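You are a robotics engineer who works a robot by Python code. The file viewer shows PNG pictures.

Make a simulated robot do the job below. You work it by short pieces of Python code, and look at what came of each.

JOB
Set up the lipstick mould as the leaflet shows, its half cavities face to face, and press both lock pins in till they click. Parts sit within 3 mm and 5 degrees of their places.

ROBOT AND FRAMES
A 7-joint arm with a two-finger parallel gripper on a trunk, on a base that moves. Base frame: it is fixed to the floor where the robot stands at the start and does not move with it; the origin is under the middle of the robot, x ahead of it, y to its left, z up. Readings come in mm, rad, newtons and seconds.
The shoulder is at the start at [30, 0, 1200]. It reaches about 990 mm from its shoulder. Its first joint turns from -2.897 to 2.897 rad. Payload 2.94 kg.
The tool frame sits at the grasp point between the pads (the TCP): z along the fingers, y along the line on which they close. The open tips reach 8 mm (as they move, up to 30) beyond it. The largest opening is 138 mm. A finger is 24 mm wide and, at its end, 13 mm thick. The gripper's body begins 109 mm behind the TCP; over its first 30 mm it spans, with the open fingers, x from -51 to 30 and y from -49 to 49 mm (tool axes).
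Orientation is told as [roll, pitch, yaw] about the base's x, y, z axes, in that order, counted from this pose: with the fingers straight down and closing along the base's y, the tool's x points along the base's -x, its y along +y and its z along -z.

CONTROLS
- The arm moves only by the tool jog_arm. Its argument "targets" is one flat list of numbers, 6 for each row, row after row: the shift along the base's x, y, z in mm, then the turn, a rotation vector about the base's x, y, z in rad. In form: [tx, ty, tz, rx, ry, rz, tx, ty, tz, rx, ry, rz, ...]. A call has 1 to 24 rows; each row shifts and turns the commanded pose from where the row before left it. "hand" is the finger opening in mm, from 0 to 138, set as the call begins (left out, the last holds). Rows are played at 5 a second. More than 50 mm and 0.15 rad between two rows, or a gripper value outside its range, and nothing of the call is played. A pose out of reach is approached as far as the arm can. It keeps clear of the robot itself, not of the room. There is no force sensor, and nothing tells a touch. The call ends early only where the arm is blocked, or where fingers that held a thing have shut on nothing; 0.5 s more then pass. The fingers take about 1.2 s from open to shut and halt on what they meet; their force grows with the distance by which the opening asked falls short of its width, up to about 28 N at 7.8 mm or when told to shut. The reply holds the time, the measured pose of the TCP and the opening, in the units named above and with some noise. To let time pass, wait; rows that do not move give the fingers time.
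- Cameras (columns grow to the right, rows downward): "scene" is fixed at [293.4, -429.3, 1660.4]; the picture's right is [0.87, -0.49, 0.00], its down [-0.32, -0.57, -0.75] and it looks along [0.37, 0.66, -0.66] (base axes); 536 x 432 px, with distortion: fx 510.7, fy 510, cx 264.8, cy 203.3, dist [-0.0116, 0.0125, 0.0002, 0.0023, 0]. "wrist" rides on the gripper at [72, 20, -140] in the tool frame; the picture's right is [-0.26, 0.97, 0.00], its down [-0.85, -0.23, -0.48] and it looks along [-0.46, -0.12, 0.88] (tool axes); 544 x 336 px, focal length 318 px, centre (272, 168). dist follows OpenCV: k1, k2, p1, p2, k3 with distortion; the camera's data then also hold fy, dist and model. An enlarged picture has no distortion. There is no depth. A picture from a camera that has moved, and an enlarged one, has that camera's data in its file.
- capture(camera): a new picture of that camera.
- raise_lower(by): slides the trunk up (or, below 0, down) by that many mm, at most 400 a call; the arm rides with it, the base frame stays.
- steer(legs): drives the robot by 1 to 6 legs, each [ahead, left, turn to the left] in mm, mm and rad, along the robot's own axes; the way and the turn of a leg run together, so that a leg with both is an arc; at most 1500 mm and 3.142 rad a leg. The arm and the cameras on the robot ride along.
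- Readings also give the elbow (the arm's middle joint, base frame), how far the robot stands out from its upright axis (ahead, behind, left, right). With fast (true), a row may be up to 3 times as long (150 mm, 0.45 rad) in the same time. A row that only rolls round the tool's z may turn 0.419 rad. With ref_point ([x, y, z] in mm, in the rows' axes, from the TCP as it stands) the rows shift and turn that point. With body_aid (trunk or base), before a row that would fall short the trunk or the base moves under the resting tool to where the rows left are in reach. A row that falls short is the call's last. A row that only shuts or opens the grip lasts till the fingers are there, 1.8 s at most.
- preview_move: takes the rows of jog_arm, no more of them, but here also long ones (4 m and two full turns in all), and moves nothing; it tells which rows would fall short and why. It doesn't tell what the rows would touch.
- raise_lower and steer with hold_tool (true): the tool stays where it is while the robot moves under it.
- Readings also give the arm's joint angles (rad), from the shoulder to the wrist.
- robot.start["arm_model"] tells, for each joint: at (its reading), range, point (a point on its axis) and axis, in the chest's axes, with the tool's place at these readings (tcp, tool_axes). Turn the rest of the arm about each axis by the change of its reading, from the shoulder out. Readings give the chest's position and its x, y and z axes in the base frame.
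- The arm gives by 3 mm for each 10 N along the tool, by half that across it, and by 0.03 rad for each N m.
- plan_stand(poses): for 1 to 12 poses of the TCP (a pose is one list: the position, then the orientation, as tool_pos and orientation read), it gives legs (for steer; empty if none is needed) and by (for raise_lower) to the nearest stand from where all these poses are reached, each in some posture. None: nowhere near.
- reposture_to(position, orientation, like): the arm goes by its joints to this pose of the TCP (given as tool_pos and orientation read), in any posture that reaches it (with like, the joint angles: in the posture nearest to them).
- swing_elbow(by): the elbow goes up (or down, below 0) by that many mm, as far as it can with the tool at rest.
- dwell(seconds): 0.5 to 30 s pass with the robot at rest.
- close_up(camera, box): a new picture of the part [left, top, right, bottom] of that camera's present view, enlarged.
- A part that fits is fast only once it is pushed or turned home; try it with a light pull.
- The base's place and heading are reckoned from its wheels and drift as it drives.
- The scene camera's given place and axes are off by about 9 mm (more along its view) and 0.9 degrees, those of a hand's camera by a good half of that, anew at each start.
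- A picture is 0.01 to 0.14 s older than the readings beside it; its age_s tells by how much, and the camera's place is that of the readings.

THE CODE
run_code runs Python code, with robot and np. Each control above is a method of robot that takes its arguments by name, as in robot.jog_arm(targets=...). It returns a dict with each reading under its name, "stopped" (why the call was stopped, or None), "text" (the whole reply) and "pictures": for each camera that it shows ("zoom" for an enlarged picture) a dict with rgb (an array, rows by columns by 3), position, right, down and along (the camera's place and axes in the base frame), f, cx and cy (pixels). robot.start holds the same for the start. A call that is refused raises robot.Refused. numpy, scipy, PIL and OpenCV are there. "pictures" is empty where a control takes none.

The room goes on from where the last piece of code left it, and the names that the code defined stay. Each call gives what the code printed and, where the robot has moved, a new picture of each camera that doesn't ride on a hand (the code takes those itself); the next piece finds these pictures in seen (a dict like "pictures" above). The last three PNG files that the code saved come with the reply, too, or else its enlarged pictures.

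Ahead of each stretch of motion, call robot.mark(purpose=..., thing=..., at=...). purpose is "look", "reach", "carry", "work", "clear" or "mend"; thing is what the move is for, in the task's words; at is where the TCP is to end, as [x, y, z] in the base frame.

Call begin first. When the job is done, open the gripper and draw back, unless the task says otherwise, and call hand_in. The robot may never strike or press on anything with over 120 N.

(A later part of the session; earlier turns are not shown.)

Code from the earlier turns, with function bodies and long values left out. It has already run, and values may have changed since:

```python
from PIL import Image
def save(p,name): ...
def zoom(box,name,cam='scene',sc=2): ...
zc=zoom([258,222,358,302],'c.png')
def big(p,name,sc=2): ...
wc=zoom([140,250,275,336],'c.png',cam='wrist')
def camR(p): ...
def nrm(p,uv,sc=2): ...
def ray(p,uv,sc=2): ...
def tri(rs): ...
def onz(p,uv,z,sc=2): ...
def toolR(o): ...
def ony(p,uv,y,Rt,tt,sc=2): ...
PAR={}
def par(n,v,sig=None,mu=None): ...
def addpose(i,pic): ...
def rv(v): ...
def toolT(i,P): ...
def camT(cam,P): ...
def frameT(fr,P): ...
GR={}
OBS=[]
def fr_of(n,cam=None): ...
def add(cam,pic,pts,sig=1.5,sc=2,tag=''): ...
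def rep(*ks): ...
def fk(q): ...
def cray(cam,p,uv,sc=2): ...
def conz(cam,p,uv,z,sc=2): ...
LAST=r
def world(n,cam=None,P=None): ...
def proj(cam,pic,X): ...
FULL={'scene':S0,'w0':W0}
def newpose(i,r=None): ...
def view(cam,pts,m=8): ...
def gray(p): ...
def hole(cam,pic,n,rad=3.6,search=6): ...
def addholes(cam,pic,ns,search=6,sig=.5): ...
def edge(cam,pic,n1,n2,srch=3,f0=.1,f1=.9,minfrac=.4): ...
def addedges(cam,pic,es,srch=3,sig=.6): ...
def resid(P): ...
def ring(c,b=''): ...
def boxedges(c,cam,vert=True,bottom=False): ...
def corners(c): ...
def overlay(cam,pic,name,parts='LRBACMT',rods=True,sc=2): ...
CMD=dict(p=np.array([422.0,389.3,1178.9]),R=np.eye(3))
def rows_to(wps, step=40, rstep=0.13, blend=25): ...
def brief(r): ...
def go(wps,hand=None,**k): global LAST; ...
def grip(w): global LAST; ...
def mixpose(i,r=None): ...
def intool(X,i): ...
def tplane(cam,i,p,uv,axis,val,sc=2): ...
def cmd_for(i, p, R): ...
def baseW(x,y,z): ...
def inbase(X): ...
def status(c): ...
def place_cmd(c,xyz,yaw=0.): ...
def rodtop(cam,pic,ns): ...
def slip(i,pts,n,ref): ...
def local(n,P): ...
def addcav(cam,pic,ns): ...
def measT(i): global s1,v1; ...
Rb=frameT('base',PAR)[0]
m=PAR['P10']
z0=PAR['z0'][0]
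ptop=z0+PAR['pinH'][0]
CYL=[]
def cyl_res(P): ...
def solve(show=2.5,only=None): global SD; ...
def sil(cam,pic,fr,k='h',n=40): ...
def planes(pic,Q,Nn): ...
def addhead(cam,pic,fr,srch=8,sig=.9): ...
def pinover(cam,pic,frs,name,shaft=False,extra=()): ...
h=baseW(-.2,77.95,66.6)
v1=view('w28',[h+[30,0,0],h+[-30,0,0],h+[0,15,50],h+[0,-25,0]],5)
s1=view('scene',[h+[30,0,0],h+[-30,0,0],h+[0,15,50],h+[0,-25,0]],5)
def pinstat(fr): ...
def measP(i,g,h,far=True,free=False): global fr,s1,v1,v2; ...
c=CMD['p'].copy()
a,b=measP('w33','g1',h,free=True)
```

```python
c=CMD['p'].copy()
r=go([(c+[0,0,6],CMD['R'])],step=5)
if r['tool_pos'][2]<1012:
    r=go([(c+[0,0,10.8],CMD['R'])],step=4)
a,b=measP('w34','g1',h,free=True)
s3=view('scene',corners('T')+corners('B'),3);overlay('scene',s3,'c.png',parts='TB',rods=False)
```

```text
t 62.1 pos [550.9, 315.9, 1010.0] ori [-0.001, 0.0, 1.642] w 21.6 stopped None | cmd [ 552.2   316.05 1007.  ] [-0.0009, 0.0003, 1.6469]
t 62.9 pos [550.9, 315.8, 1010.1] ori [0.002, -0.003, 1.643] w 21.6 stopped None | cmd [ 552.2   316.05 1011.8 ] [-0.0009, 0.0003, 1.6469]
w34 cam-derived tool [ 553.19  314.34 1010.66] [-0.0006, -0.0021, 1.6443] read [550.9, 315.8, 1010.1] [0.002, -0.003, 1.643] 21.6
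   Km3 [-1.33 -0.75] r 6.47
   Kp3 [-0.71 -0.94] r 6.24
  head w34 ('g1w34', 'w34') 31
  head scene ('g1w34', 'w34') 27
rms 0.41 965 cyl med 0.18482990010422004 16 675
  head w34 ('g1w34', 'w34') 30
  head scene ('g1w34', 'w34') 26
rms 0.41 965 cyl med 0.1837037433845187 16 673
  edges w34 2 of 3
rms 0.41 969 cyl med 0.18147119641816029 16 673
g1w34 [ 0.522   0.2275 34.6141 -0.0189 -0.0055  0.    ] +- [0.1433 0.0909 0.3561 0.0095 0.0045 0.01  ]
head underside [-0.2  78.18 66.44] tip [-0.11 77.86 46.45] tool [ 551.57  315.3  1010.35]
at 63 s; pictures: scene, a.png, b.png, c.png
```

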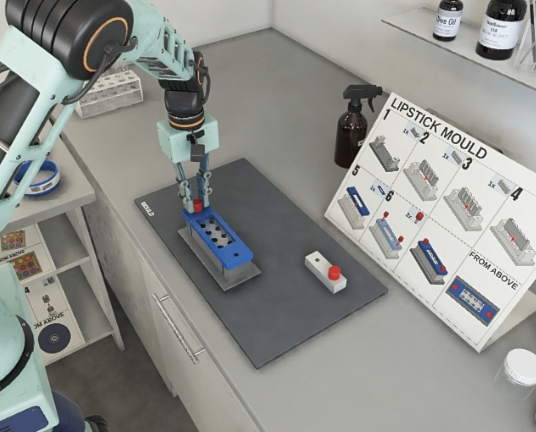

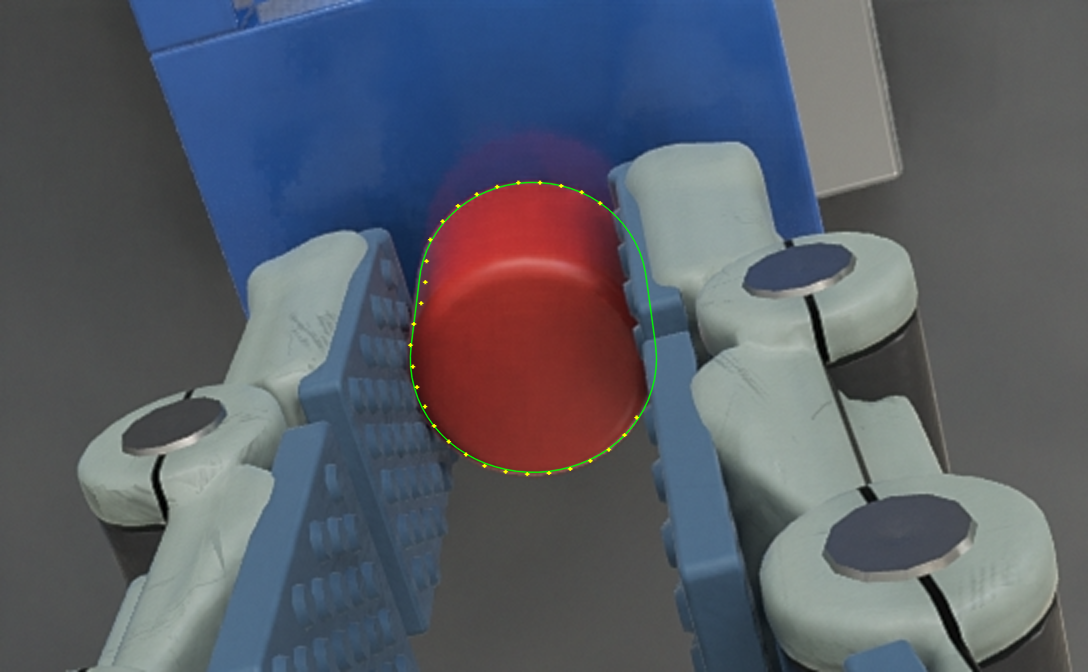

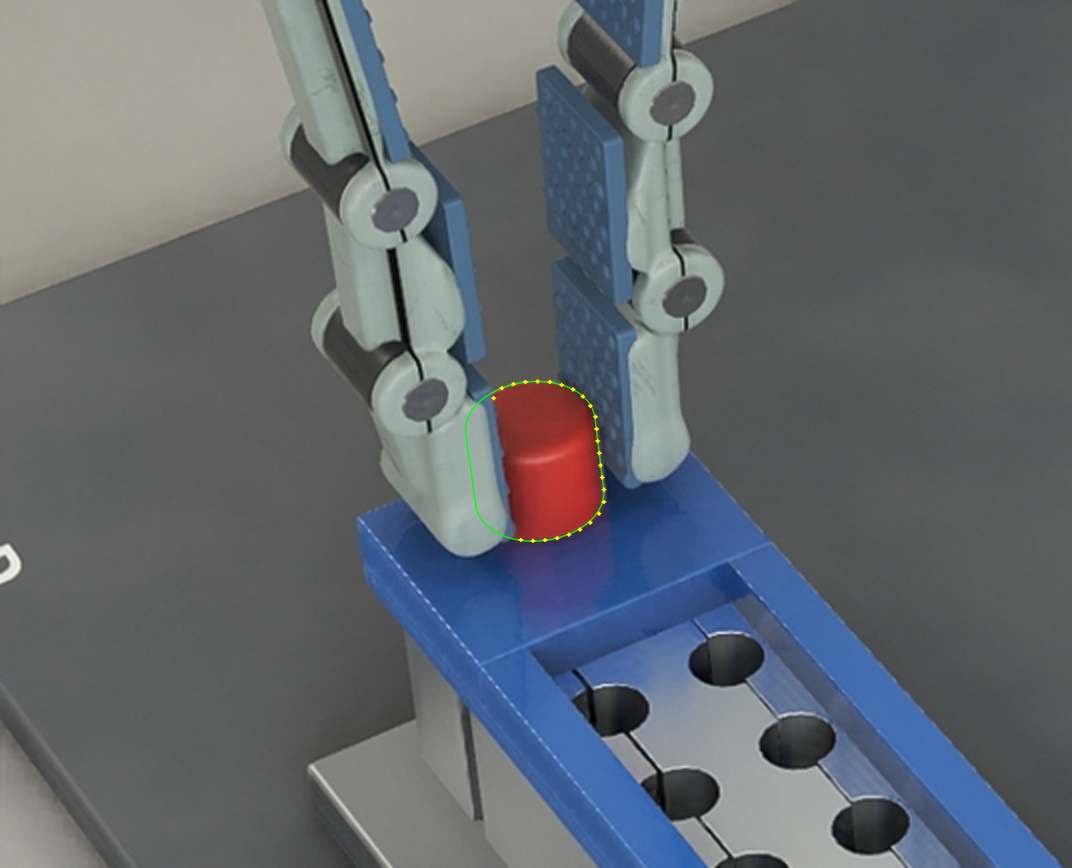

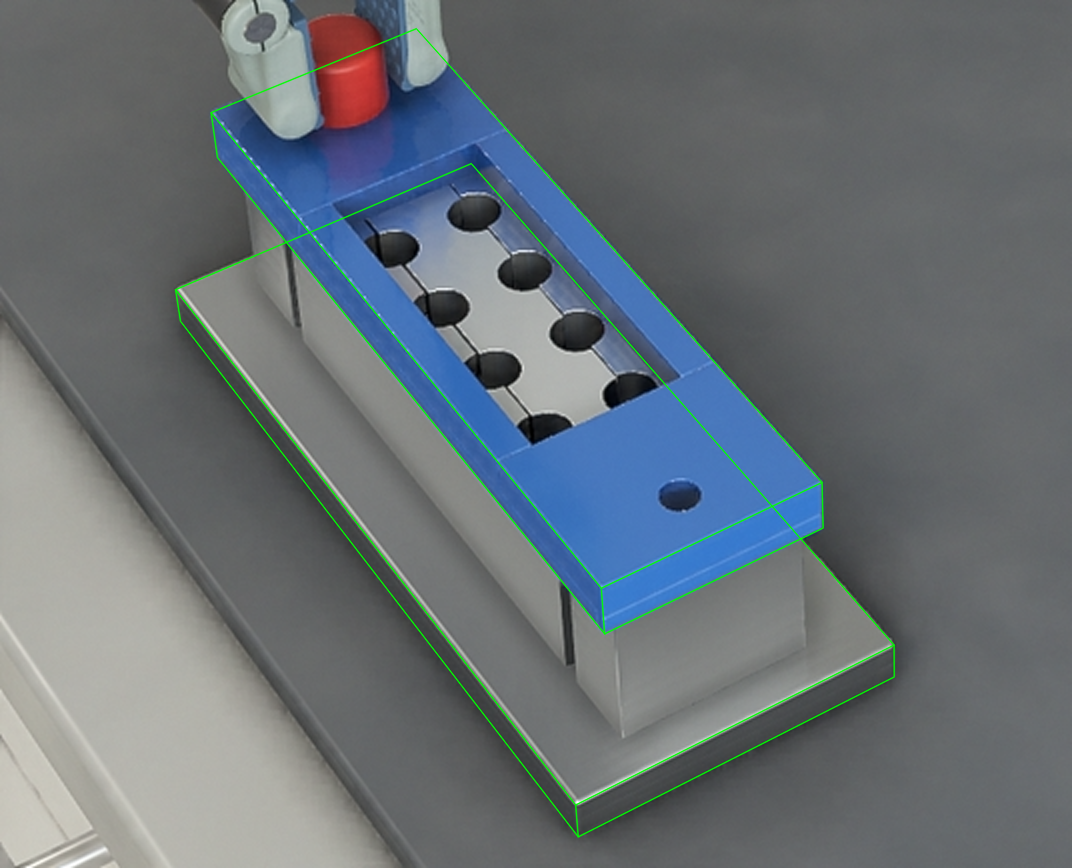

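```python
P25=FULL['w25']
for nm,u,v in [('Hmp',(584.5,280),(507,380)),('Hpm',(409.5,23),(950,621))]:
    print(nm,tri([cray('w25',P25,u),cray('scene',zc,v)]))
print('Hmm',tri([cray('w0',wc,(414,478)),cray('scene',zc,(818,694))]))
print(PAR['Q1'],PAR['Q2'])
# pin fixed on the post's axis, upright: height from the scene outline alone
x=baseW(0,77.85,66.5);par('Q1f',[*x,0,0,0],[.15,.15,3,.003,.003,.01])
addhead('scene',s1,'Q1f',3);addhead('w34',v1,'Q1f',3);solve(only=['Q1f']);pinstat('Q1f');rep('Q1f')
z=view('scene',[h+[0,0,8]],5);im=Image.fromarray(np.asarray(z['rgb']).astype('uint8')).crop((208,160,328,280)).resize((960,960),Image.BICUBIC);im.save('a.png')
```

```text
Hmp (array([695.83, 126.63, 930.72]), [np.float64(0.04241892291321352), np.float64(0.04241892291321263)])
Hpm (array([731.69,  39.5 , 931.28]), [np.float64(0.0816892771876795), np.float64(0.08168927718747665)])
Hmm (array([702.27,  37.79, 930.73]), [np.float64(0.03380135153808762), np.float64(0.03380135153788385)])
[711.98 108.03 930.38   0.     0.     0.  ] [715.67  58.27 930.4   -0.    -0.     0.  ]
  head scene Q1f 26
  head w34 Q1f 25
rms 0.41 969 cyl med 0.1883200200242735 16 724
head underside [-0.18 78.17 66.6 ] tip [-0.16 78.12 46.6 ] tool 
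Q1f [551.3747 314.8316 975.895   -0.0021  -0.001    0.    ] +- [0.0669 0.0956 0.1685 0.0032 0.0029 0.01  ]
at 63 s; pictures: a.png
```

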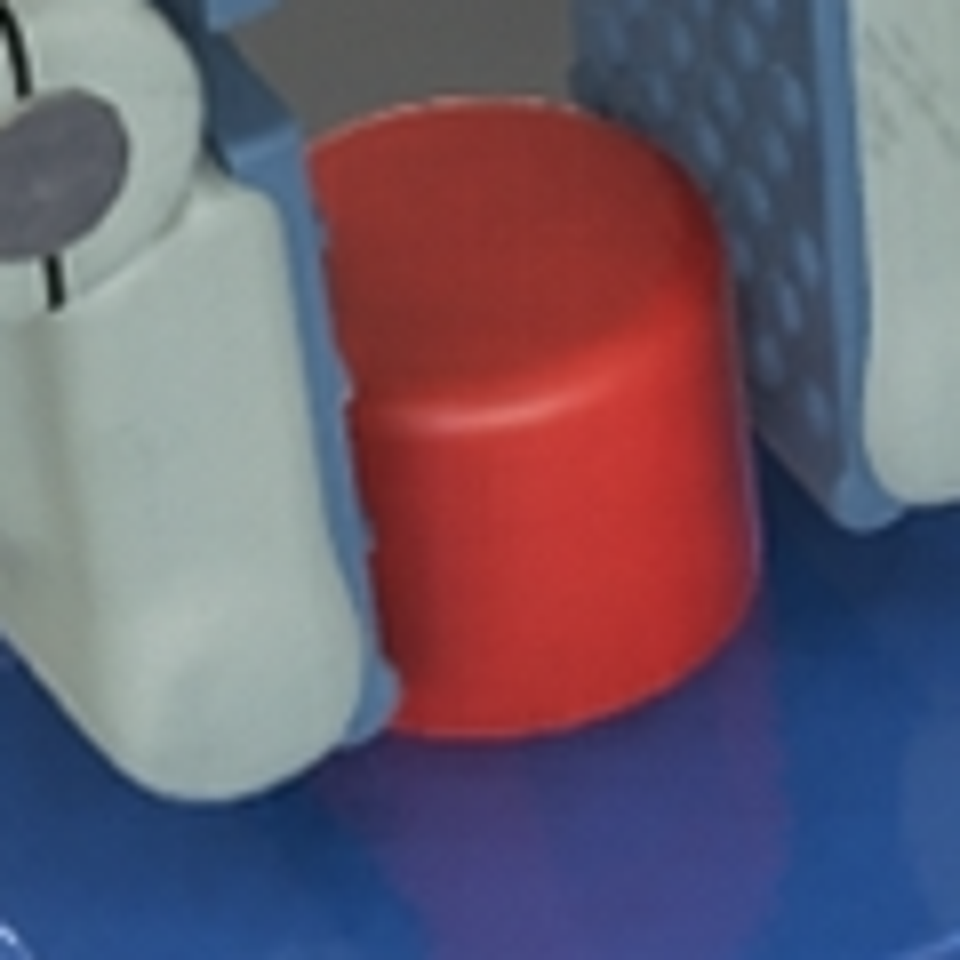

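```python
def redc(z):
    im=np.asarray(z['rgb'],float);w=np.clip((im[...,0]-im[...,1]-35)/40,0,1);ys,xs=np.mgrid[:w.shape[0],:w.shape[1]];return np.array([(w*xs).sum(),(w*ys).sum()])/w.sum()
z_a=view('scene',[h+[0,0,8]],5)
c=CMD['p'].copy()
go([([c[0],c[1],997.5],CMD['R'])],step=6)
z_b=view('scene',[h+[0,0,8]],5);print('pin picture shift px',redc(z_b)-redc(z_a))
a,b=measP('w35','g1',h,free=True)
```

```text
t 63.9 pos [550.7, 315.7, 1009.7] ori [-0.006, 0.0, 1.642] w 21.6 stopped None | cmd [552.2  316.05 997.5 ] [-0.0009, 0.0003, 1.6469]
pin picture shift px [0.01 0.7 ]
w35 cam-derived tool [ 551.92  315.41 1010.42] [-0.0042, -0.0005, 1.6415] read [550.7, 315.7, 1009.7] [-0.006, 0.0, 1.642] 21.6
   Km3 [0.43 0.45] r 6.54
   Kp3 [ 0.9 -0.1] r 6.24
  head w35 ('g1w35', 'w35') 31
  head scene ('g1w35', 'w35') 26
rms 0.41 971 cyl med 0.19600927142172633 20 781
  head w35 ('g1w35', 'w35') 30
  head scene ('g1w35', 'w35') 26
rms 0.41 971 cyl med 0.19444337499377357 19 780
  edges w35 3 of 3
rms 0.42 977 cyl med 0.19578280506870618 19 780
  out w35 k Kp3 [-0.4   3.12]
g1w35 [ 0.5969  0.3572 34.1464 -0.0116 -0.0053  0.    ] +- [0.1425 0.0928 0.327  0.0082 0.0045 0.01  ]
head underside [-0.35 77.53 66.66] tip [-0.14 77.3  46.66] tool [ 551.39  314.78 1010.1 ]
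at 64 s; pictures: scene, a.png, b.png
```

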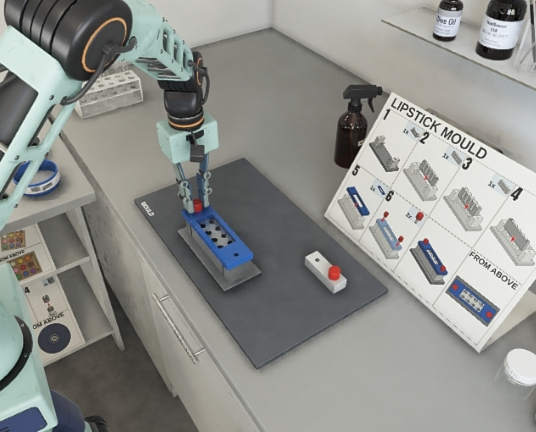

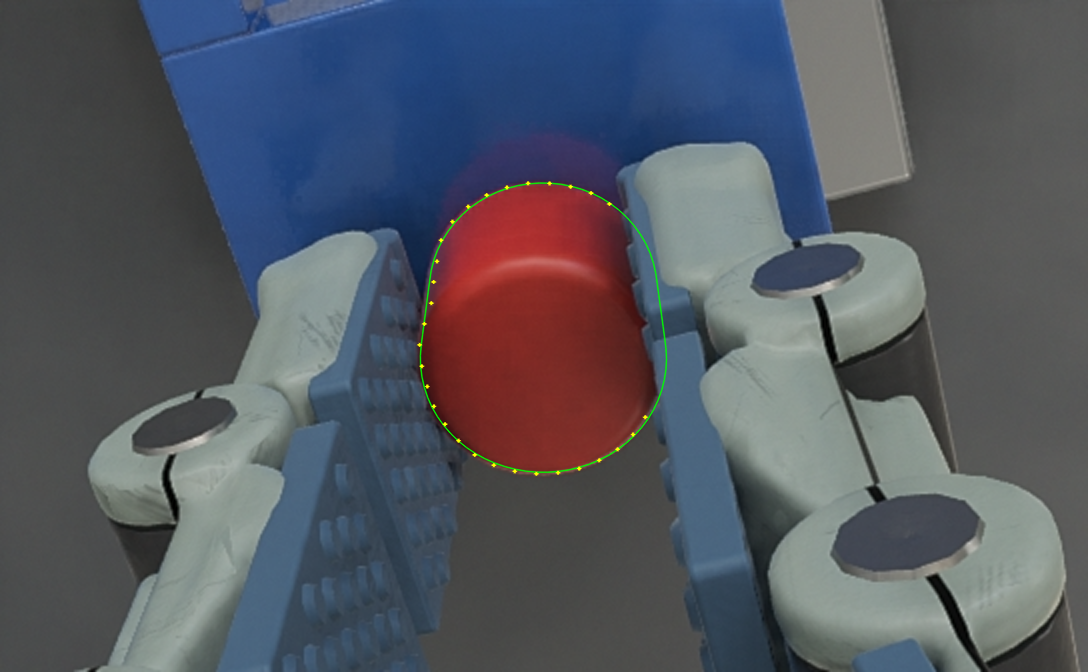

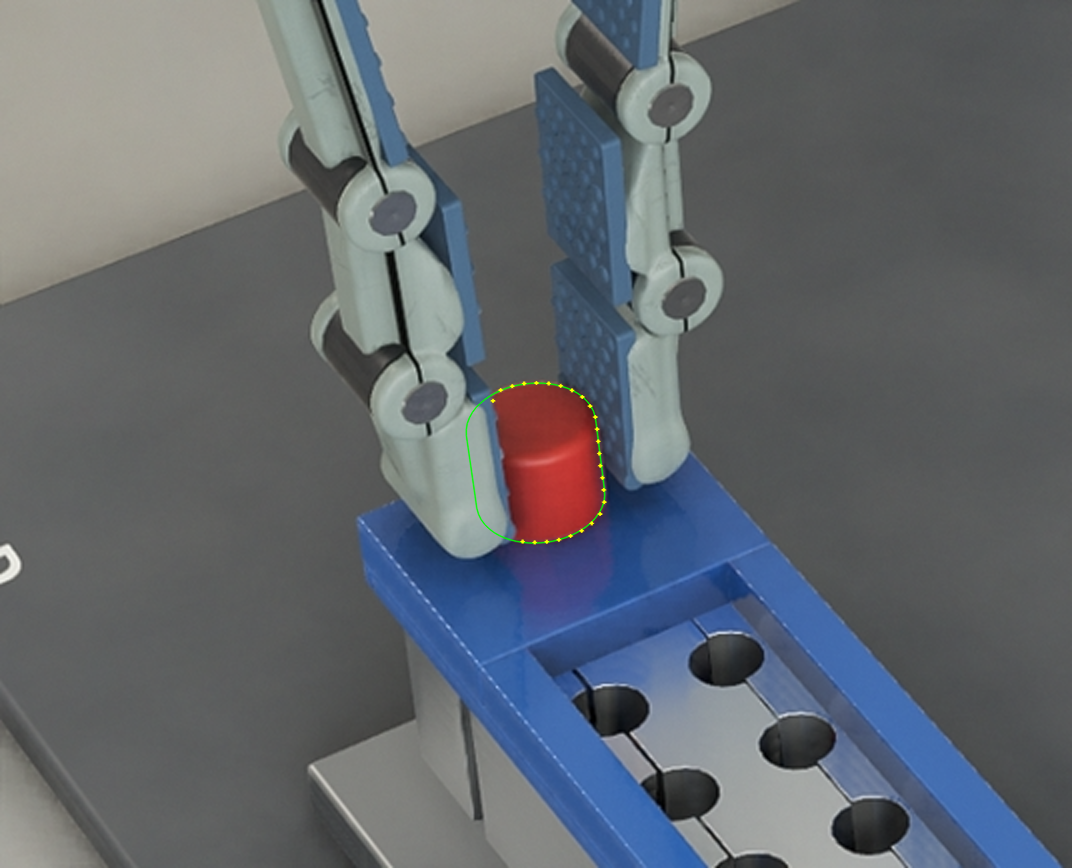

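```python
c=CMD['p'].copy()
r=go([([c[0],c[1],1012.6],CMD['R'])],step=7)
z_c=view('scene',[h+[0,0,8]],5);d=redc(z_c)-redc(z_b);print('pin picture shift px',d)
s3=view('scene',corners('T')+corners('B'),3);overlay('scene',s3,'c.png',parts='TB',rods=False)
OBS[:]=[o for o in OBS if o['cam'] not in ('w31','w32','w33','w34','w35')];CYL[:]=[o for o in CYL if o['fr'] in('Q1','Q2')]
if abs(d[1])<1.2:
    q=PAR['Q2'];tz=q[2]+35
    robot.mark(purpose='clear',thing='first lock pin',at=[c[0],c[1],1045])
    grip(38)
    robot.mark(purpose='reach',thing='second lock pin',at=[q[0],q[1],tz])
    go([([c[0],c[1],1052],CMD['R']),([q[0]+1.1,q[1]+.5,1040],CMD['R']),([q[0]+1.1,q[1]+.5,tz+25],CMD['R'])],step=40,blend=22)
    p=newpose('w36');mixpose('w36');v1=view('w36',['P2',[q[0],q[1]+15,ptop]],40)
    for srch in (12,3):
        addhead('w36',v1,'Q2',srch);solve(only=['n_w36'])
    print('err',toolT('w36',PAR)[1]-[q[0],q[1],tz]);pinover('w36',v1,['Q2'],'a.png')
    s3=view('scene',corners('T')+corners('B')+[h+[0,10,25]],3);overlay('scene',s3,'c.png',parts='TB',rods=False)
    pinover('scene',view('scene',['P1','P2',[m[0],m[1]-70,z0]],8),['Q2'],'b.png')
```

```text
t 64.9 pos [551.0, 315.6, 1009.8] ori [0.004, 0.001, 1.643] w 21.6 stopped None | cmd [ 552.2   316.05 1012.6 ] [-0.0009, 0.0003, 1.6469]
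pin picture shift px [ 0.59 -0.17]
t 65.9 pos [551.5, 315.4, 1012.2] ori [0.004, 0.001, 1.643] w 36.9 stopped None | cmd [ 552.2   316.05 1012.6 ] [-0.0009, 0.0003, 1.6469]
t 68.7 pos [717.8, 58.8, 989.5] ori [0.006, 0.001, 1.643] w 36.9 stopped None | cmd [716.77  58.77 990.4 ] [-0.0009, 0.0003, 1.6469]
w36 cam-derived tool [718.1   58.4  989.77] [0.0013, 0.0028, 1.6412] read [717.8, 58.8, 989.5] [0.006, 0.001, 1.643] 36.9
  head w36 Q2 40
rms 0.40 943 cyl med 0.13226007301197382 3 439
  head w36 Q2 40
rms 0.40 943 cyl med 0.12824126195995544 3 439
err [ 1.26  0.17 24.17]
at 69 s; pictures: scene, a.png, c.png, b.png
```

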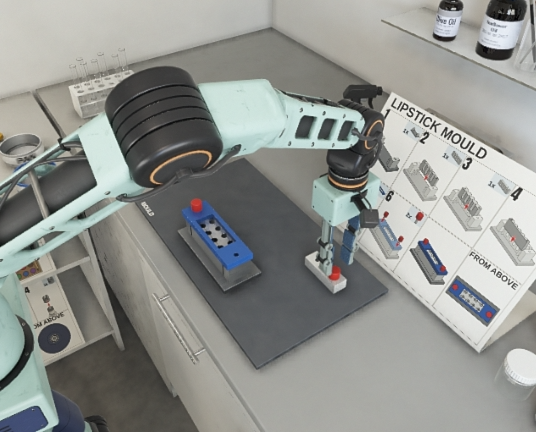

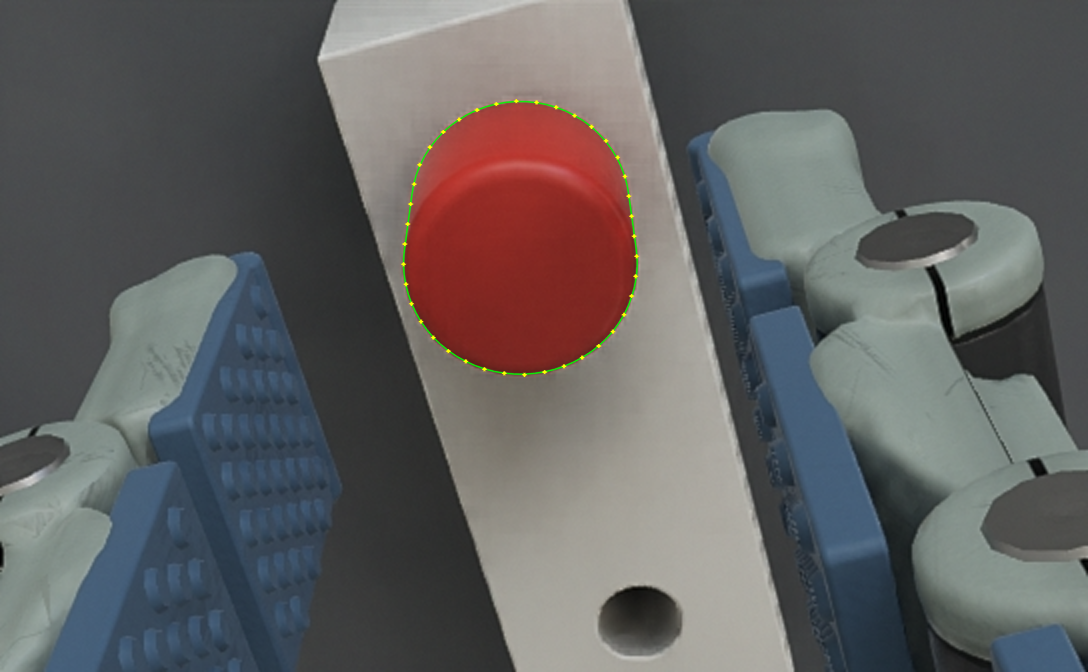

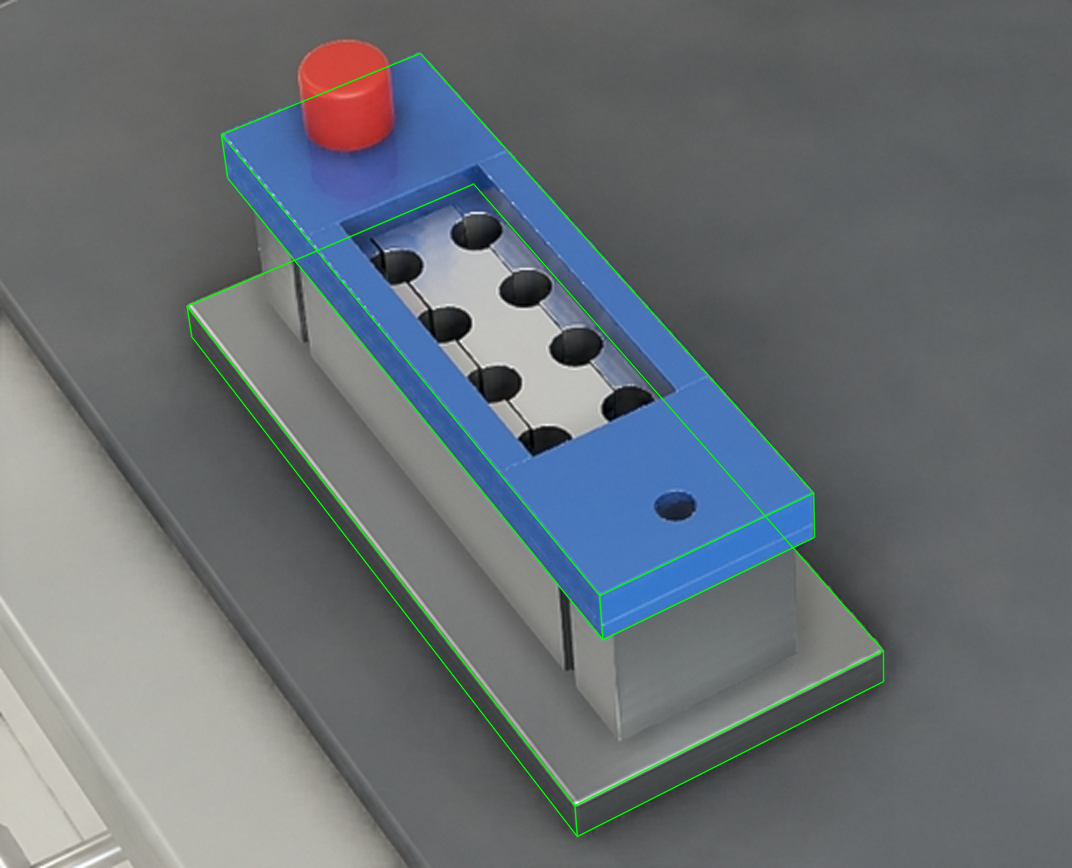

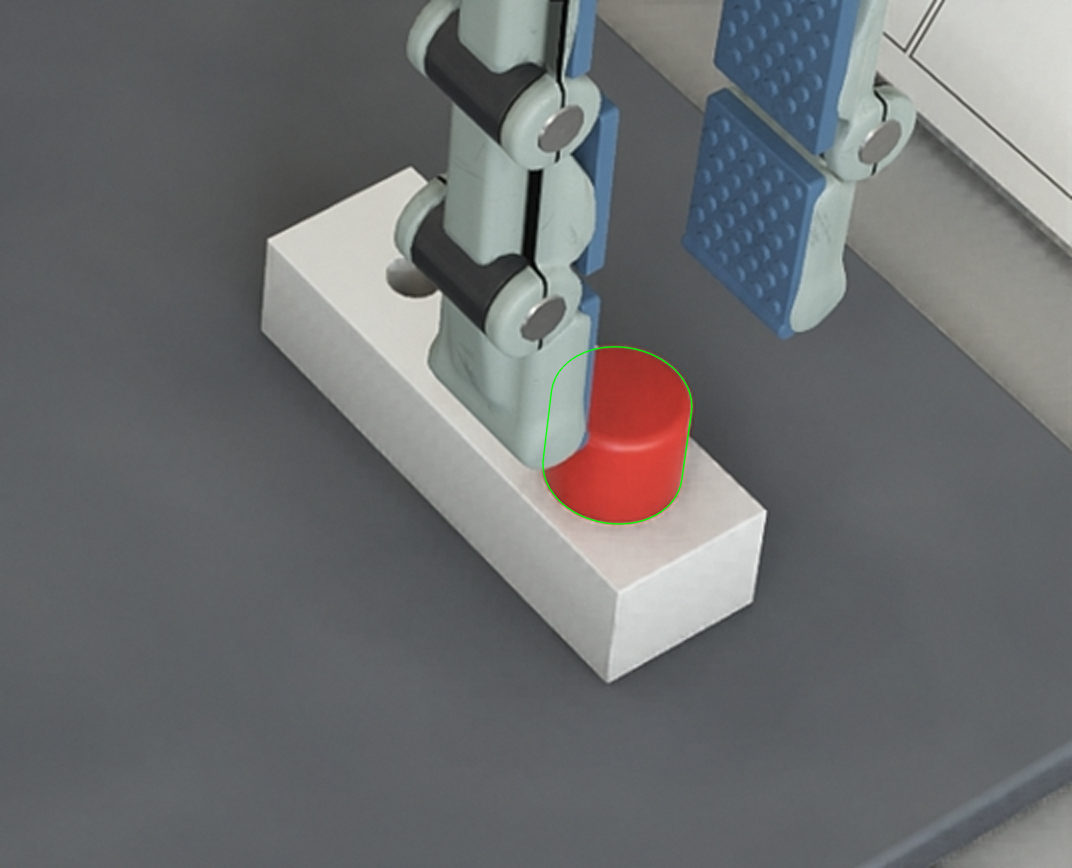

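```python
go([([q[0]+.4,q[1]+.4,tz+.1],CMD['R'])],step=15)
p=newpose('w37');mixpose('w37');v1=view('w37',['P2',[q[0],q[1]+15,ptop]],45)
for srch in (10,3):
    addhead('w37',v1,'Q2',srch);solve(only=['n_w37'])
e=toolT('w37',PAR)[1]-[q[0],q[1],tz];print('err',e)
if abs(e[0])<1.3 and abs(e[1])<2 and abs(e[2])<2: grip(0)
big(view('w37',['P2',[q[0],q[1]+15,ptop]],50),'a.png');pinover('scene',view('scene',['P1','P2',[m[0],m[1]-70,z0]],8),['Q2'],'b.png')
```

```text
t 69.8 pos [716.0, 57.7, 966.6] ori [0.004, 0.001, 1.643] w 36.9 stopped None | cmd [716.07  58.67 965.5 ] [-0.0009, 0.0003, 1.6469]
w37 cam-derived tool [717.22  58.64 964.4 ] [0.0012, 0.0025, 1.6412] read [716.0, 57.7, 966.6] [0.004, 0.001, 1.643] 36.9
  head w37 Q2 40
rms 0.40 943 cyl med 0.1357909730314643 8 479
  head w37 Q2 37
rms 0.40 943 cyl med 0.13402552302171905 3 476
err [0.22 0.66 0.59]
t 70.6 pos [716.1, 57.7, 966.6] ori [0.004, 0.003, 1.643] w 21.5 stopped None | cmd [716.07  58.67 965.5 ] [-0.0009, 0.0003, 1.6469]
at 71 s; pictures: scene, a.png, b.png
```

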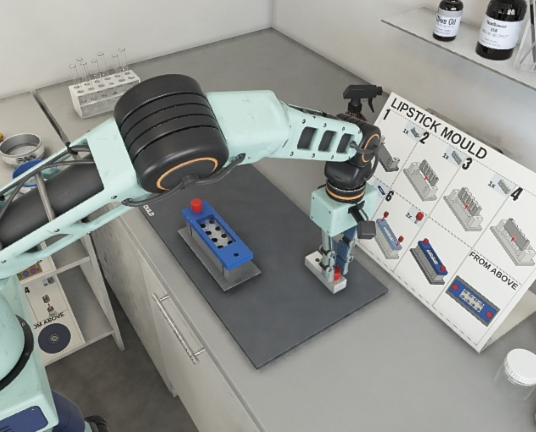

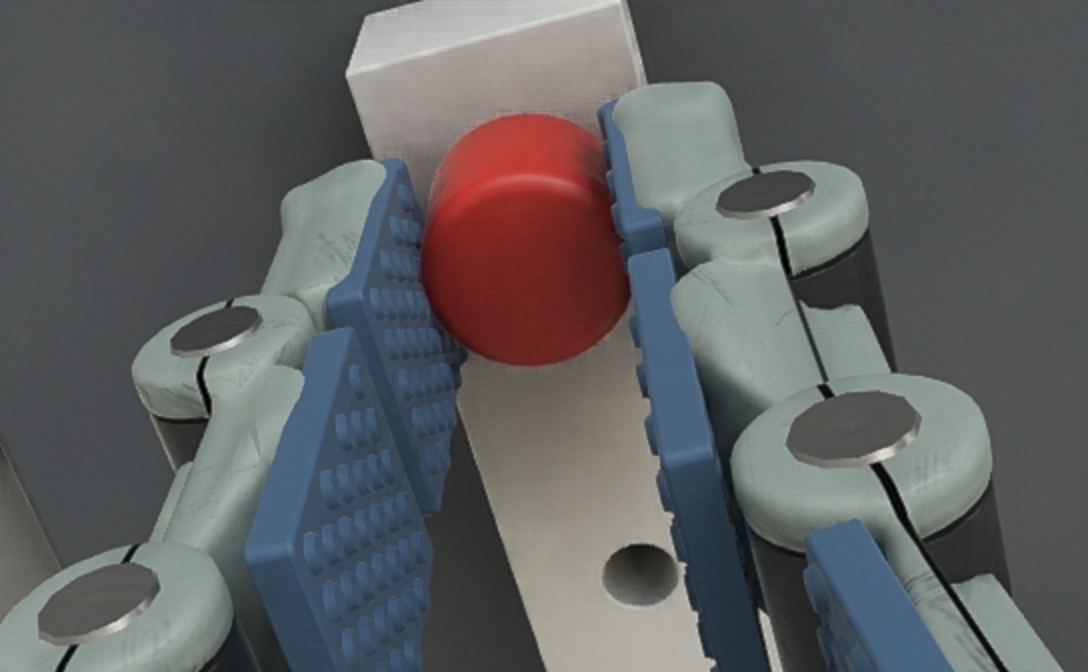

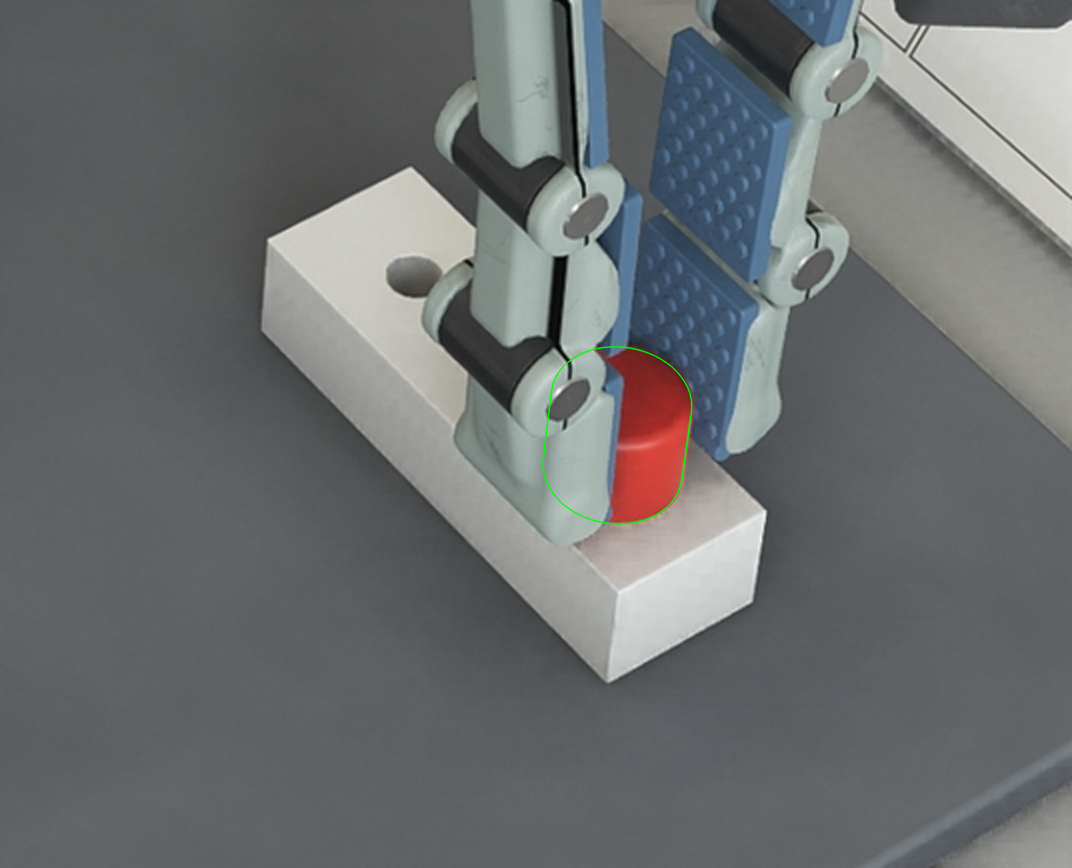

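```python
h1=h.copy();h=baseW(-.2,-77.75,66.6);c=CMD['p'].copy()
robot.mark(purpose='carry',thing='second lock pin',at=[h[0],h[1],h[2]+35])
go([([c[0],c[1],1054],CMD['R']),([h[0]+.7,h[1]+1.2,1054],CMD['R']),([h[0]+.7,h[1]+1.2,1035.5],CMD['R'])],step=28,blend=30)
p=newpose('w38');mixpose('w38')
GR['g2']=GR['gM'];par('g2',[.7,.2,35.3,0,0,0],[2,.5,2,.006,.005,.01]);fr=('g2','w38')
box=[h+[45,0,0],h+[-45,0,0],h+[0,15,45],h+[0,-25,-55]]
v1=view('w38',box,5);v2=view('w38',['Wmm','Wpm','Tmp','Tpp'],4)
s1=view('scene',[h+[30,0,0],h+[-30,0,0],h+[0,15,50],h+[0,-25,0]],5)
for srch in (8,3):
    addhead('w38',v1,fr,srch);addhead('scene',s1,fr,srch);solve(only=['n_w38','g2'])
NE=[('Tmm','Tpm'),('Tmm','Tmp',.01,.08),('Tpm','Tpp',.01,.08)]
addedges('w38',v1,NE,5);addcav('w38',v2,['Kp3','Kp2'])
solve(only=['n_w38','g2'])
rep('g2');pinstat(fr);print(inbase(world('ThR')),inbase(world('Rh')))
overlay('w38',v1,'a.png',parts='TB',rods=False);pinover('scene',s1,[fr],'b.png',True,['ThR']);overlay('w38',v2,'c.png',parts='T',rods=False)
```

```text
t 73.5 pos [562.2, 159.3, 1037.2] ori [0.004, 0.001, 1.643] w 21.5 stopped None | cmd [ 563.56  160.54 1035.5 ] [-0.0009, 0.0003, 1.6469]
w38 cam-derived tool [ 563.33  159.78 1036.24] [0.0026, 0.0029, 1.6425] read [562.2, 159.3, 1037.2] [0.004, 0.001, 1.643] 21.5
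  head w38 ('g2', 'w38') 30
  head scene ('g2', 'w38') 24
rms 0.40 943 cyl med 0.14827655391368771 3 530
  head w38 ('g2', 'w38') 29
  head scene ('g2', 'w38') 25
rms 0.40 943 cyl med 0.14827655391368771 3 530
  edges w38 3 of 3
   Kp3 [ 0.78 -1.23] r 6.27
   Kp2 [ 0.78 -1.37] r 6.26
rms 0.47 951 cyl med 0.15036957427273556 3 530
  out w38 eTpp Tpm [7.1 0. ]
  out w38 eTpp Tpm [6.61 0.  ]
g2 [ 1.0404  0.2883 34.4864  0.0001 -0.0044  0.    ] +- [0.1597 0.099  0.3816 0.0055 0.0048 0.01  ]
head underside [ -0.31 -78.36  93.07] tip [ -0.29 -78.39  73.07] tool [ 563.12  159.83 1036.84]
[ -0.52 -77.64  66.65] [ -0.   -77.85  56.34]
at 73 s; pictures: scene, a.png, b.png, c.png
```

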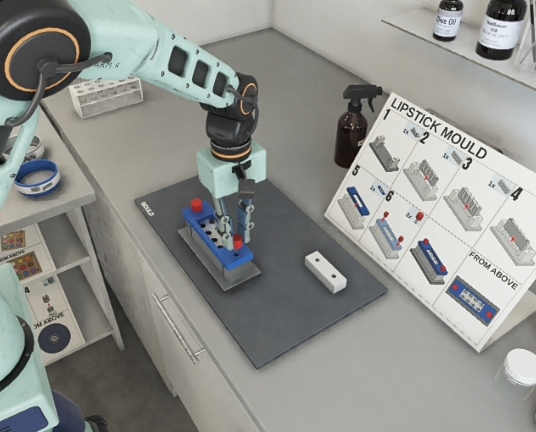

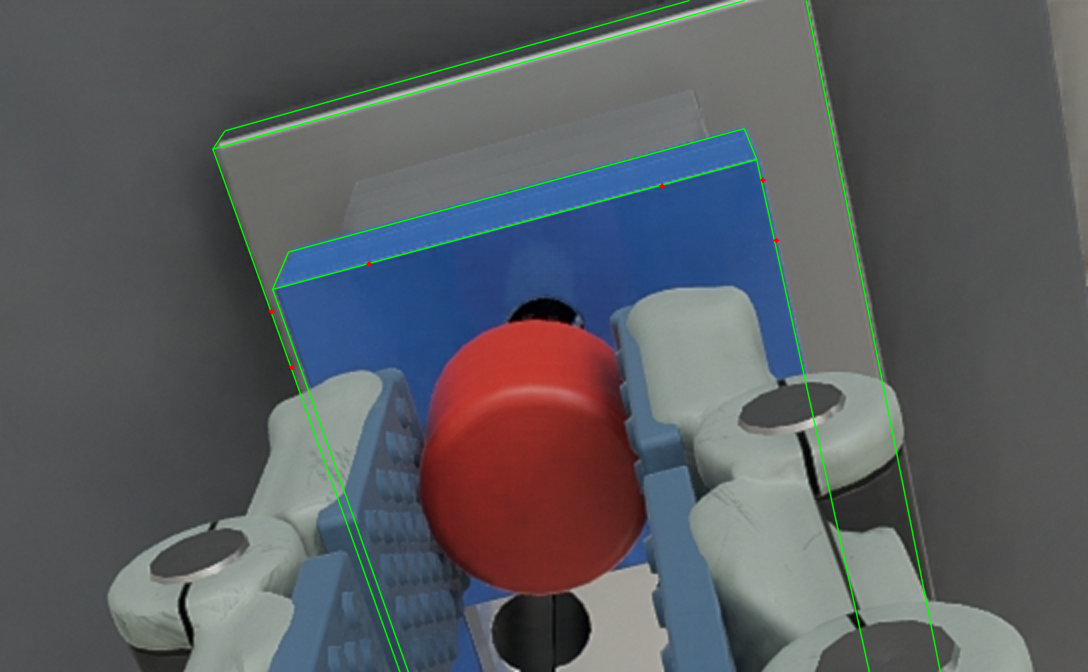

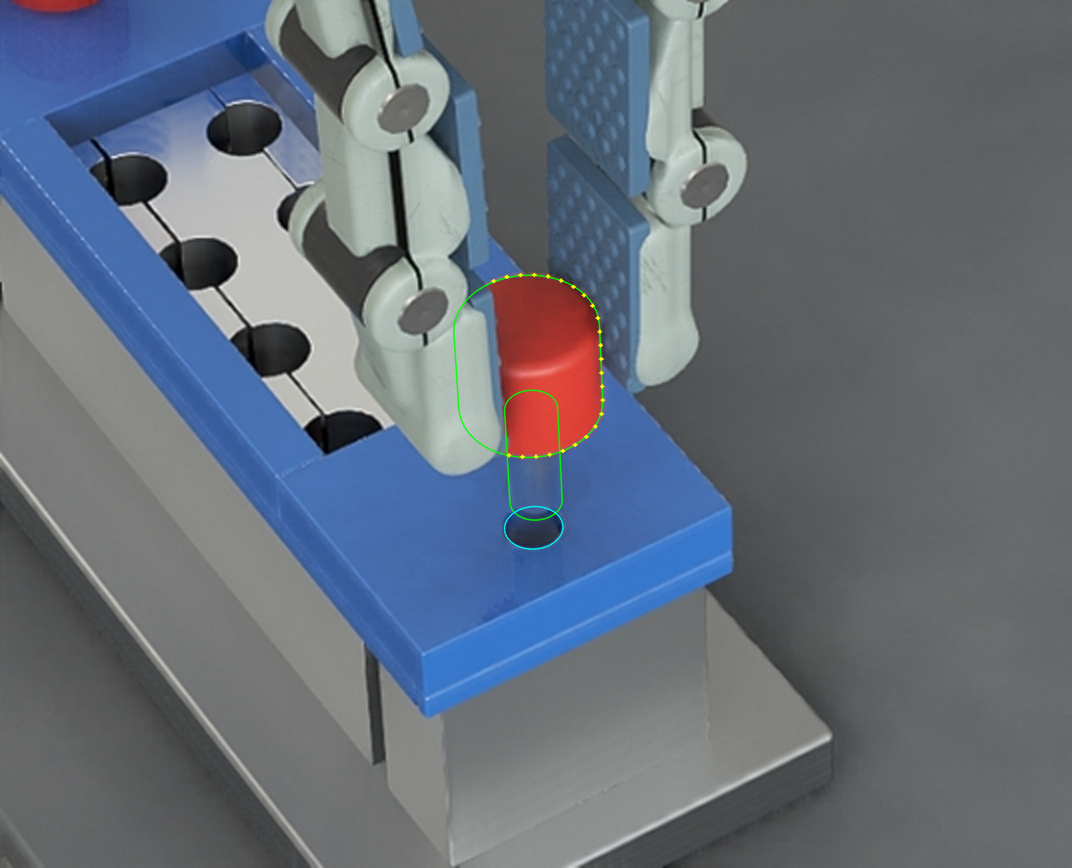

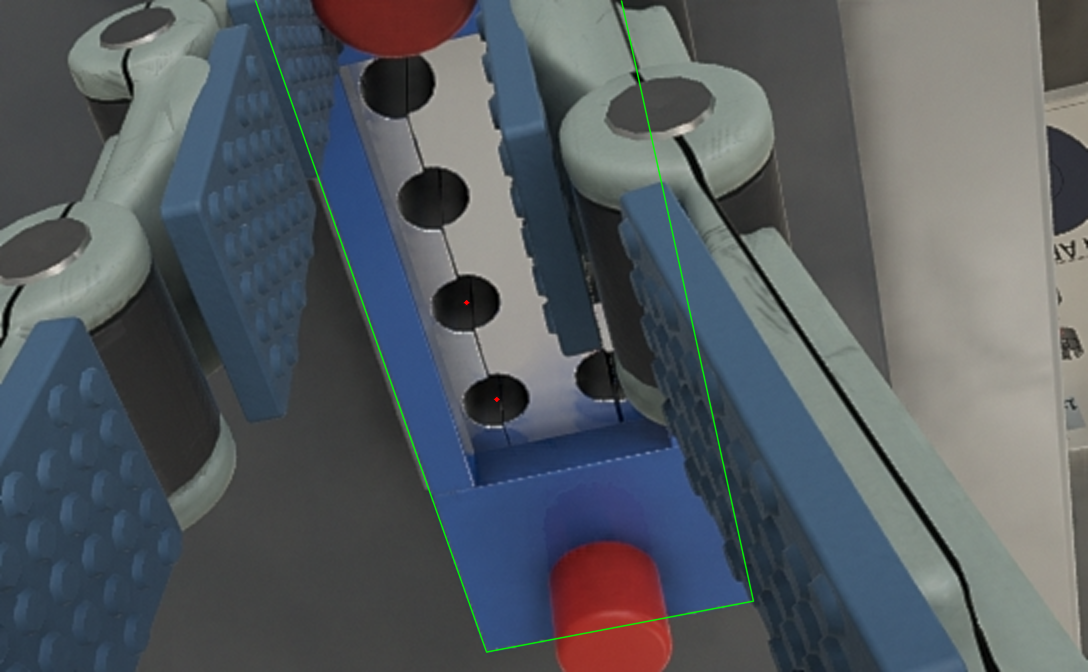

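```python
OBS[:]=[o for o in OBS if not(o['cam']=='w38' and o['tag']=='eTpp')]
solve(only=['n_w38','g2']);a,b=pinstat(fr)
def measN(i):
    global v1,s1,fr
    p=newpose(i);mixpose(i);g='g2'+i;GR[g]=GR['g2'];par(g,PAR['g2'],[1,.5,3,.008,.005,.01]);fr=(g,i)
    v1=view(i,box,5);v2=view(i,['Wmm','Wpm','Tmp','Tpp'],4);s1=view('scene',[h+[30,0,0],h+[-30,0,0],h+[0,15,40],h+[0,-25,0]],5)
    addcav(i,v2,['Kp3','Kp2'])
    for srch in (8,3):
        addhead(i,v1,fr,srch);addhead('scene',s1,fr,srch);solve(only=['n_'+i,g])
    addedges(i,v1,NE[:2],4);solve(only=['n_'+i,g]);rep(g)
    pinover(i,v1,[fr],'a.png');pinover('scene',s1,[fr],'b.png');return pinstat(fr)
d=np.array([-.25,-77.75])-b[:2];c=CMD['p'].copy();print(d)
go([(c+Rb@[d[0],d[1],-3.5],CMD['R']),(c+Rb@[d[0],d[1],-10],CMD['R'])],step=5,blend=1)
a,b=measN('w39')
if b[2]<64.2:
    c=CMD['p'].copy();d=np.clip(np.array([-.1,-77.8])-a[:2],-.6,.6)*.7
    go([(c+Rb@[d[0],d[1],-12],CMD['R'])],step=6)
    a,b=measN('w40')
```

```text
rms 0.41 949 cyl med 0.14438511643661467 3 530
head underside [ -0.11 -78.2   92.84] tip [ -0.08 -78.27  72.84] tool [ 563.27  159.77 1037.28]
[-0.17  0.52]
t 74.8 pos [562.3, 161.1, 1027.8] ori [0.002, 0.003, 1.643] w 21.5 stopped None | cmd [ 563.35  161.05 1025.5 ] [-0.0009, 0.0003, 1.6469]
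w39 cam-derived tool [ 563.29  161.2  1024.93] [0.001, 0.0035, 1.6407] read [562.3, 161.1, 1027.8] [0.002, 0.003, 1.643] 21.5
   Kp3 [ 0.98 -1.21] r 6.28
   Kp2 [ 0.87 -0.96] r 6.35
  head w39 ('g2w39', 'w39') 32
  head scene ('g2w39', 'w39') 25
rms 0.41 951 cyl med 0.1557994237828631 5 587
  head w39 ('g2w39', 'w39') 30
  head scene ('g2w39', 'w39') 25
rms 0.41 951 cyl med 0.15781112805855738 3 585
  edges w39 1 of 2
rms 0.41 953 cyl med 0.15781112805855738 3 585
g2w39 [ 1.2219  0.3248 34.3506 -0.0077 -0.0079  0.    ] +- [0.1663 0.0982 0.4049 0.0075 0.0047 0.01  ]
head underside [ -0.38 -77.77  83.28] tip [ -0.25 -77.98  63.28] tool [ 562.96  160.65 1026.92]
t 75.9 pos [562.7, 160.7, 1018.4] ori [0.0, 0.004, 1.645] w 21.5 stopped None | cmd [ 563.55  161.04 1013.5 ] [-0.0009, 0.0003, 1.6469]
w40 cam-derived tool [ 562.94  158.63 1017.2 ] [-0.0002, 0.0056, 1.6426] read [562.7, 160.7, 1018.4] [0.0, 0.004, 1.645] 21.5
   Kp3 [ 0.32 -2.19] r 6.34
   Kp2 [ 0.24 -2.15] r 6.41
  head w40 ('g2w40', 'w40') 31
  head scene ('g2w40', 'w40') 25
rms 0.41 955 cyl med 0.16450295182771194 4 641
  head w40 ('g2w40', 'w40') 30
  head scene ('g2w40', 'w40') 25
rms 0.41 955 cyl med 0.1663717046828521 3 640
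  edges w40 2 of 2
rms 0.42 959 cyl med 0.16461409461623533 3 640
g2w40 [ 1.119   0.1688 34.8981 -0.0113 -0.0082  0.    ] +- [0.1605 0.0943 0.3889 0.0085 0.0048 0.01  ]
head underside [ -0.71 -78.43  74.25] tip [ -0.54 -78.74  54.26] tool [ 562.48  159.91 1018.44]
at 76 s; pictures: scene, a.png, b.png
```

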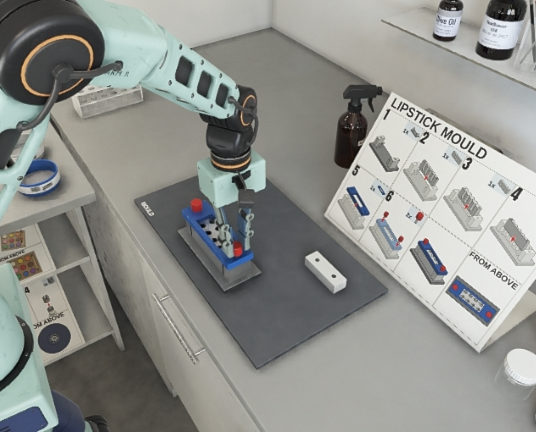

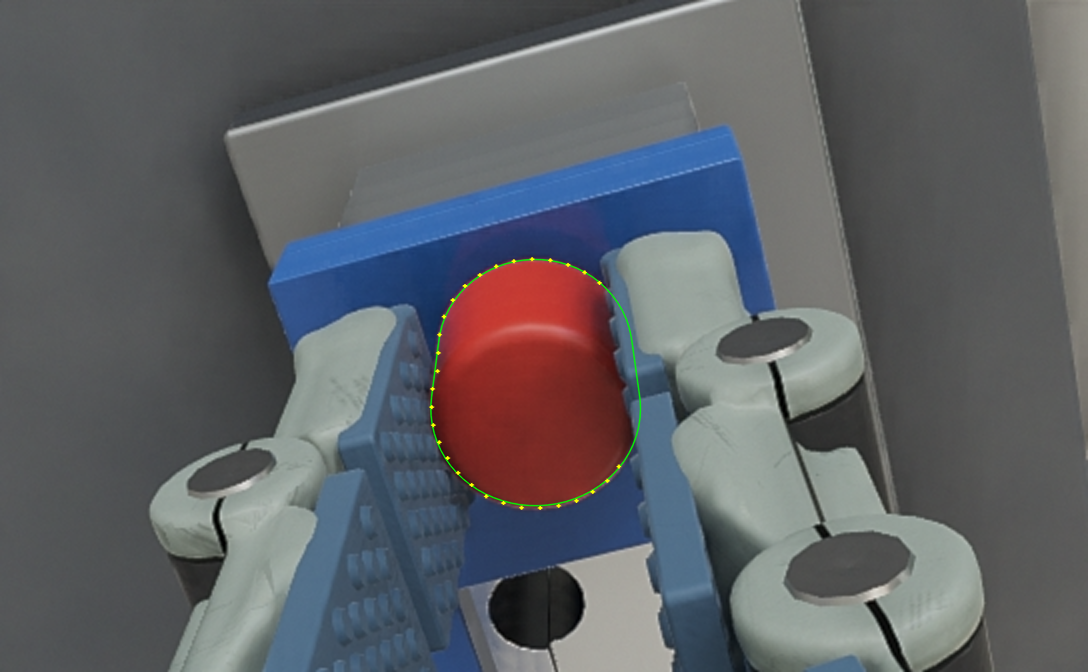

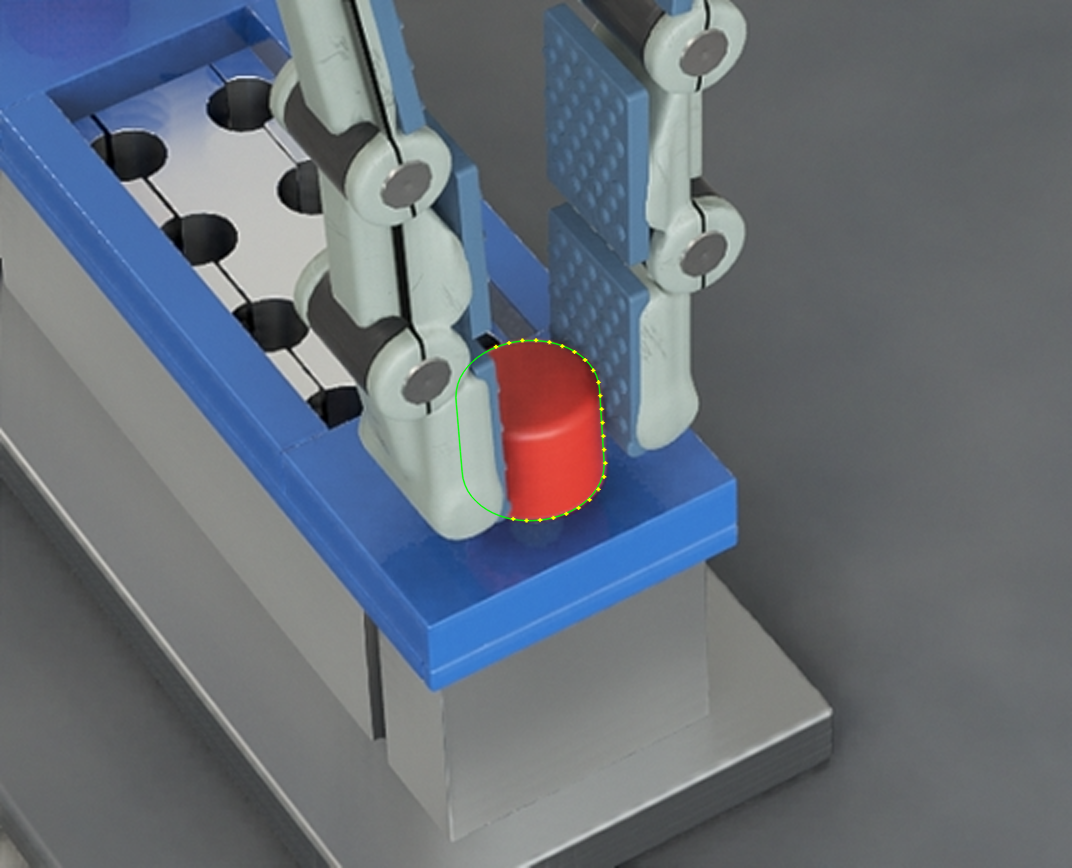

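```python
robot.mark(purpose='work',thing='second lock pin',at=[h[0],h[1],h[2]+34.5])
c=CMD['p'].copy();zr=LAST['tool_pos'][2]
r=go([([c[0]+.2,c[1],1007.5],CMD['R'])],step=5)
if r['tool_pos'][2]<zr-2 and not r['stopped']:
    r=go([([c[0]+.2,c[1],997],CMD['R'])],step=4.5)
a,b=measN('w41')
z_b=view('scene',[h+[0,0,8]],5)
```

```text
t 76.7 pos [563.7, 159.6, 1012.8] ori [-0.001, 0.004, 1.642] w 21.5 stopped None | cmd [ 563.75  161.04 1007.5 ] [-0.0009, 0.0003, 1.6469]
t 77.7 pos [562.1, 161.0, 1009.8] ori [-0.001, 0.008, 1.642] w 21.5 stopped None | cmd [563.75 161.04 997.  ] [-0.0009, 0.0003, 1.6469]
w41 cam-derived tool [ 563.06  160.65 1008.61] [-0.0026, 0.0062, 1.6401] read [562.1, 161.0, 1009.8] [-0.001, 0.008, 1.642] 21.5
   Kp3 [ 0.73 -0.51] r 6.27
   Kp2 [ 1.06 -0.17] r 6.34
  head w41 ('g2w41', 'w41') 34
  head scene ('g2w41', 'w41') 25
rms 0.42 961 cyl med 0.16821955863932408 7 699
  head w41 ('g2w41', 'w41') 30
  head scene ('g2w41', 'w41') 26
rms 0.42 961 cyl med 0.1674762555727452 3 696
  edges w41 1 of 2
rms 0.42 963 cyl med 0.16765965660473664 3 696
g2w41 [ 1.243   0.2229 33.251  -0.006  -0.0063  0.    ] +- [0.1624 0.094  0.3728 0.0073 0.0045 0.01  ]
head underside [ -0.38 -78.4   67.1 ] tip [ -0.22 -78.65  47.1 ] tool [ 562.79  160.15 1009.64]
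at 78 s; pictures: scene, a.png, b.png
```

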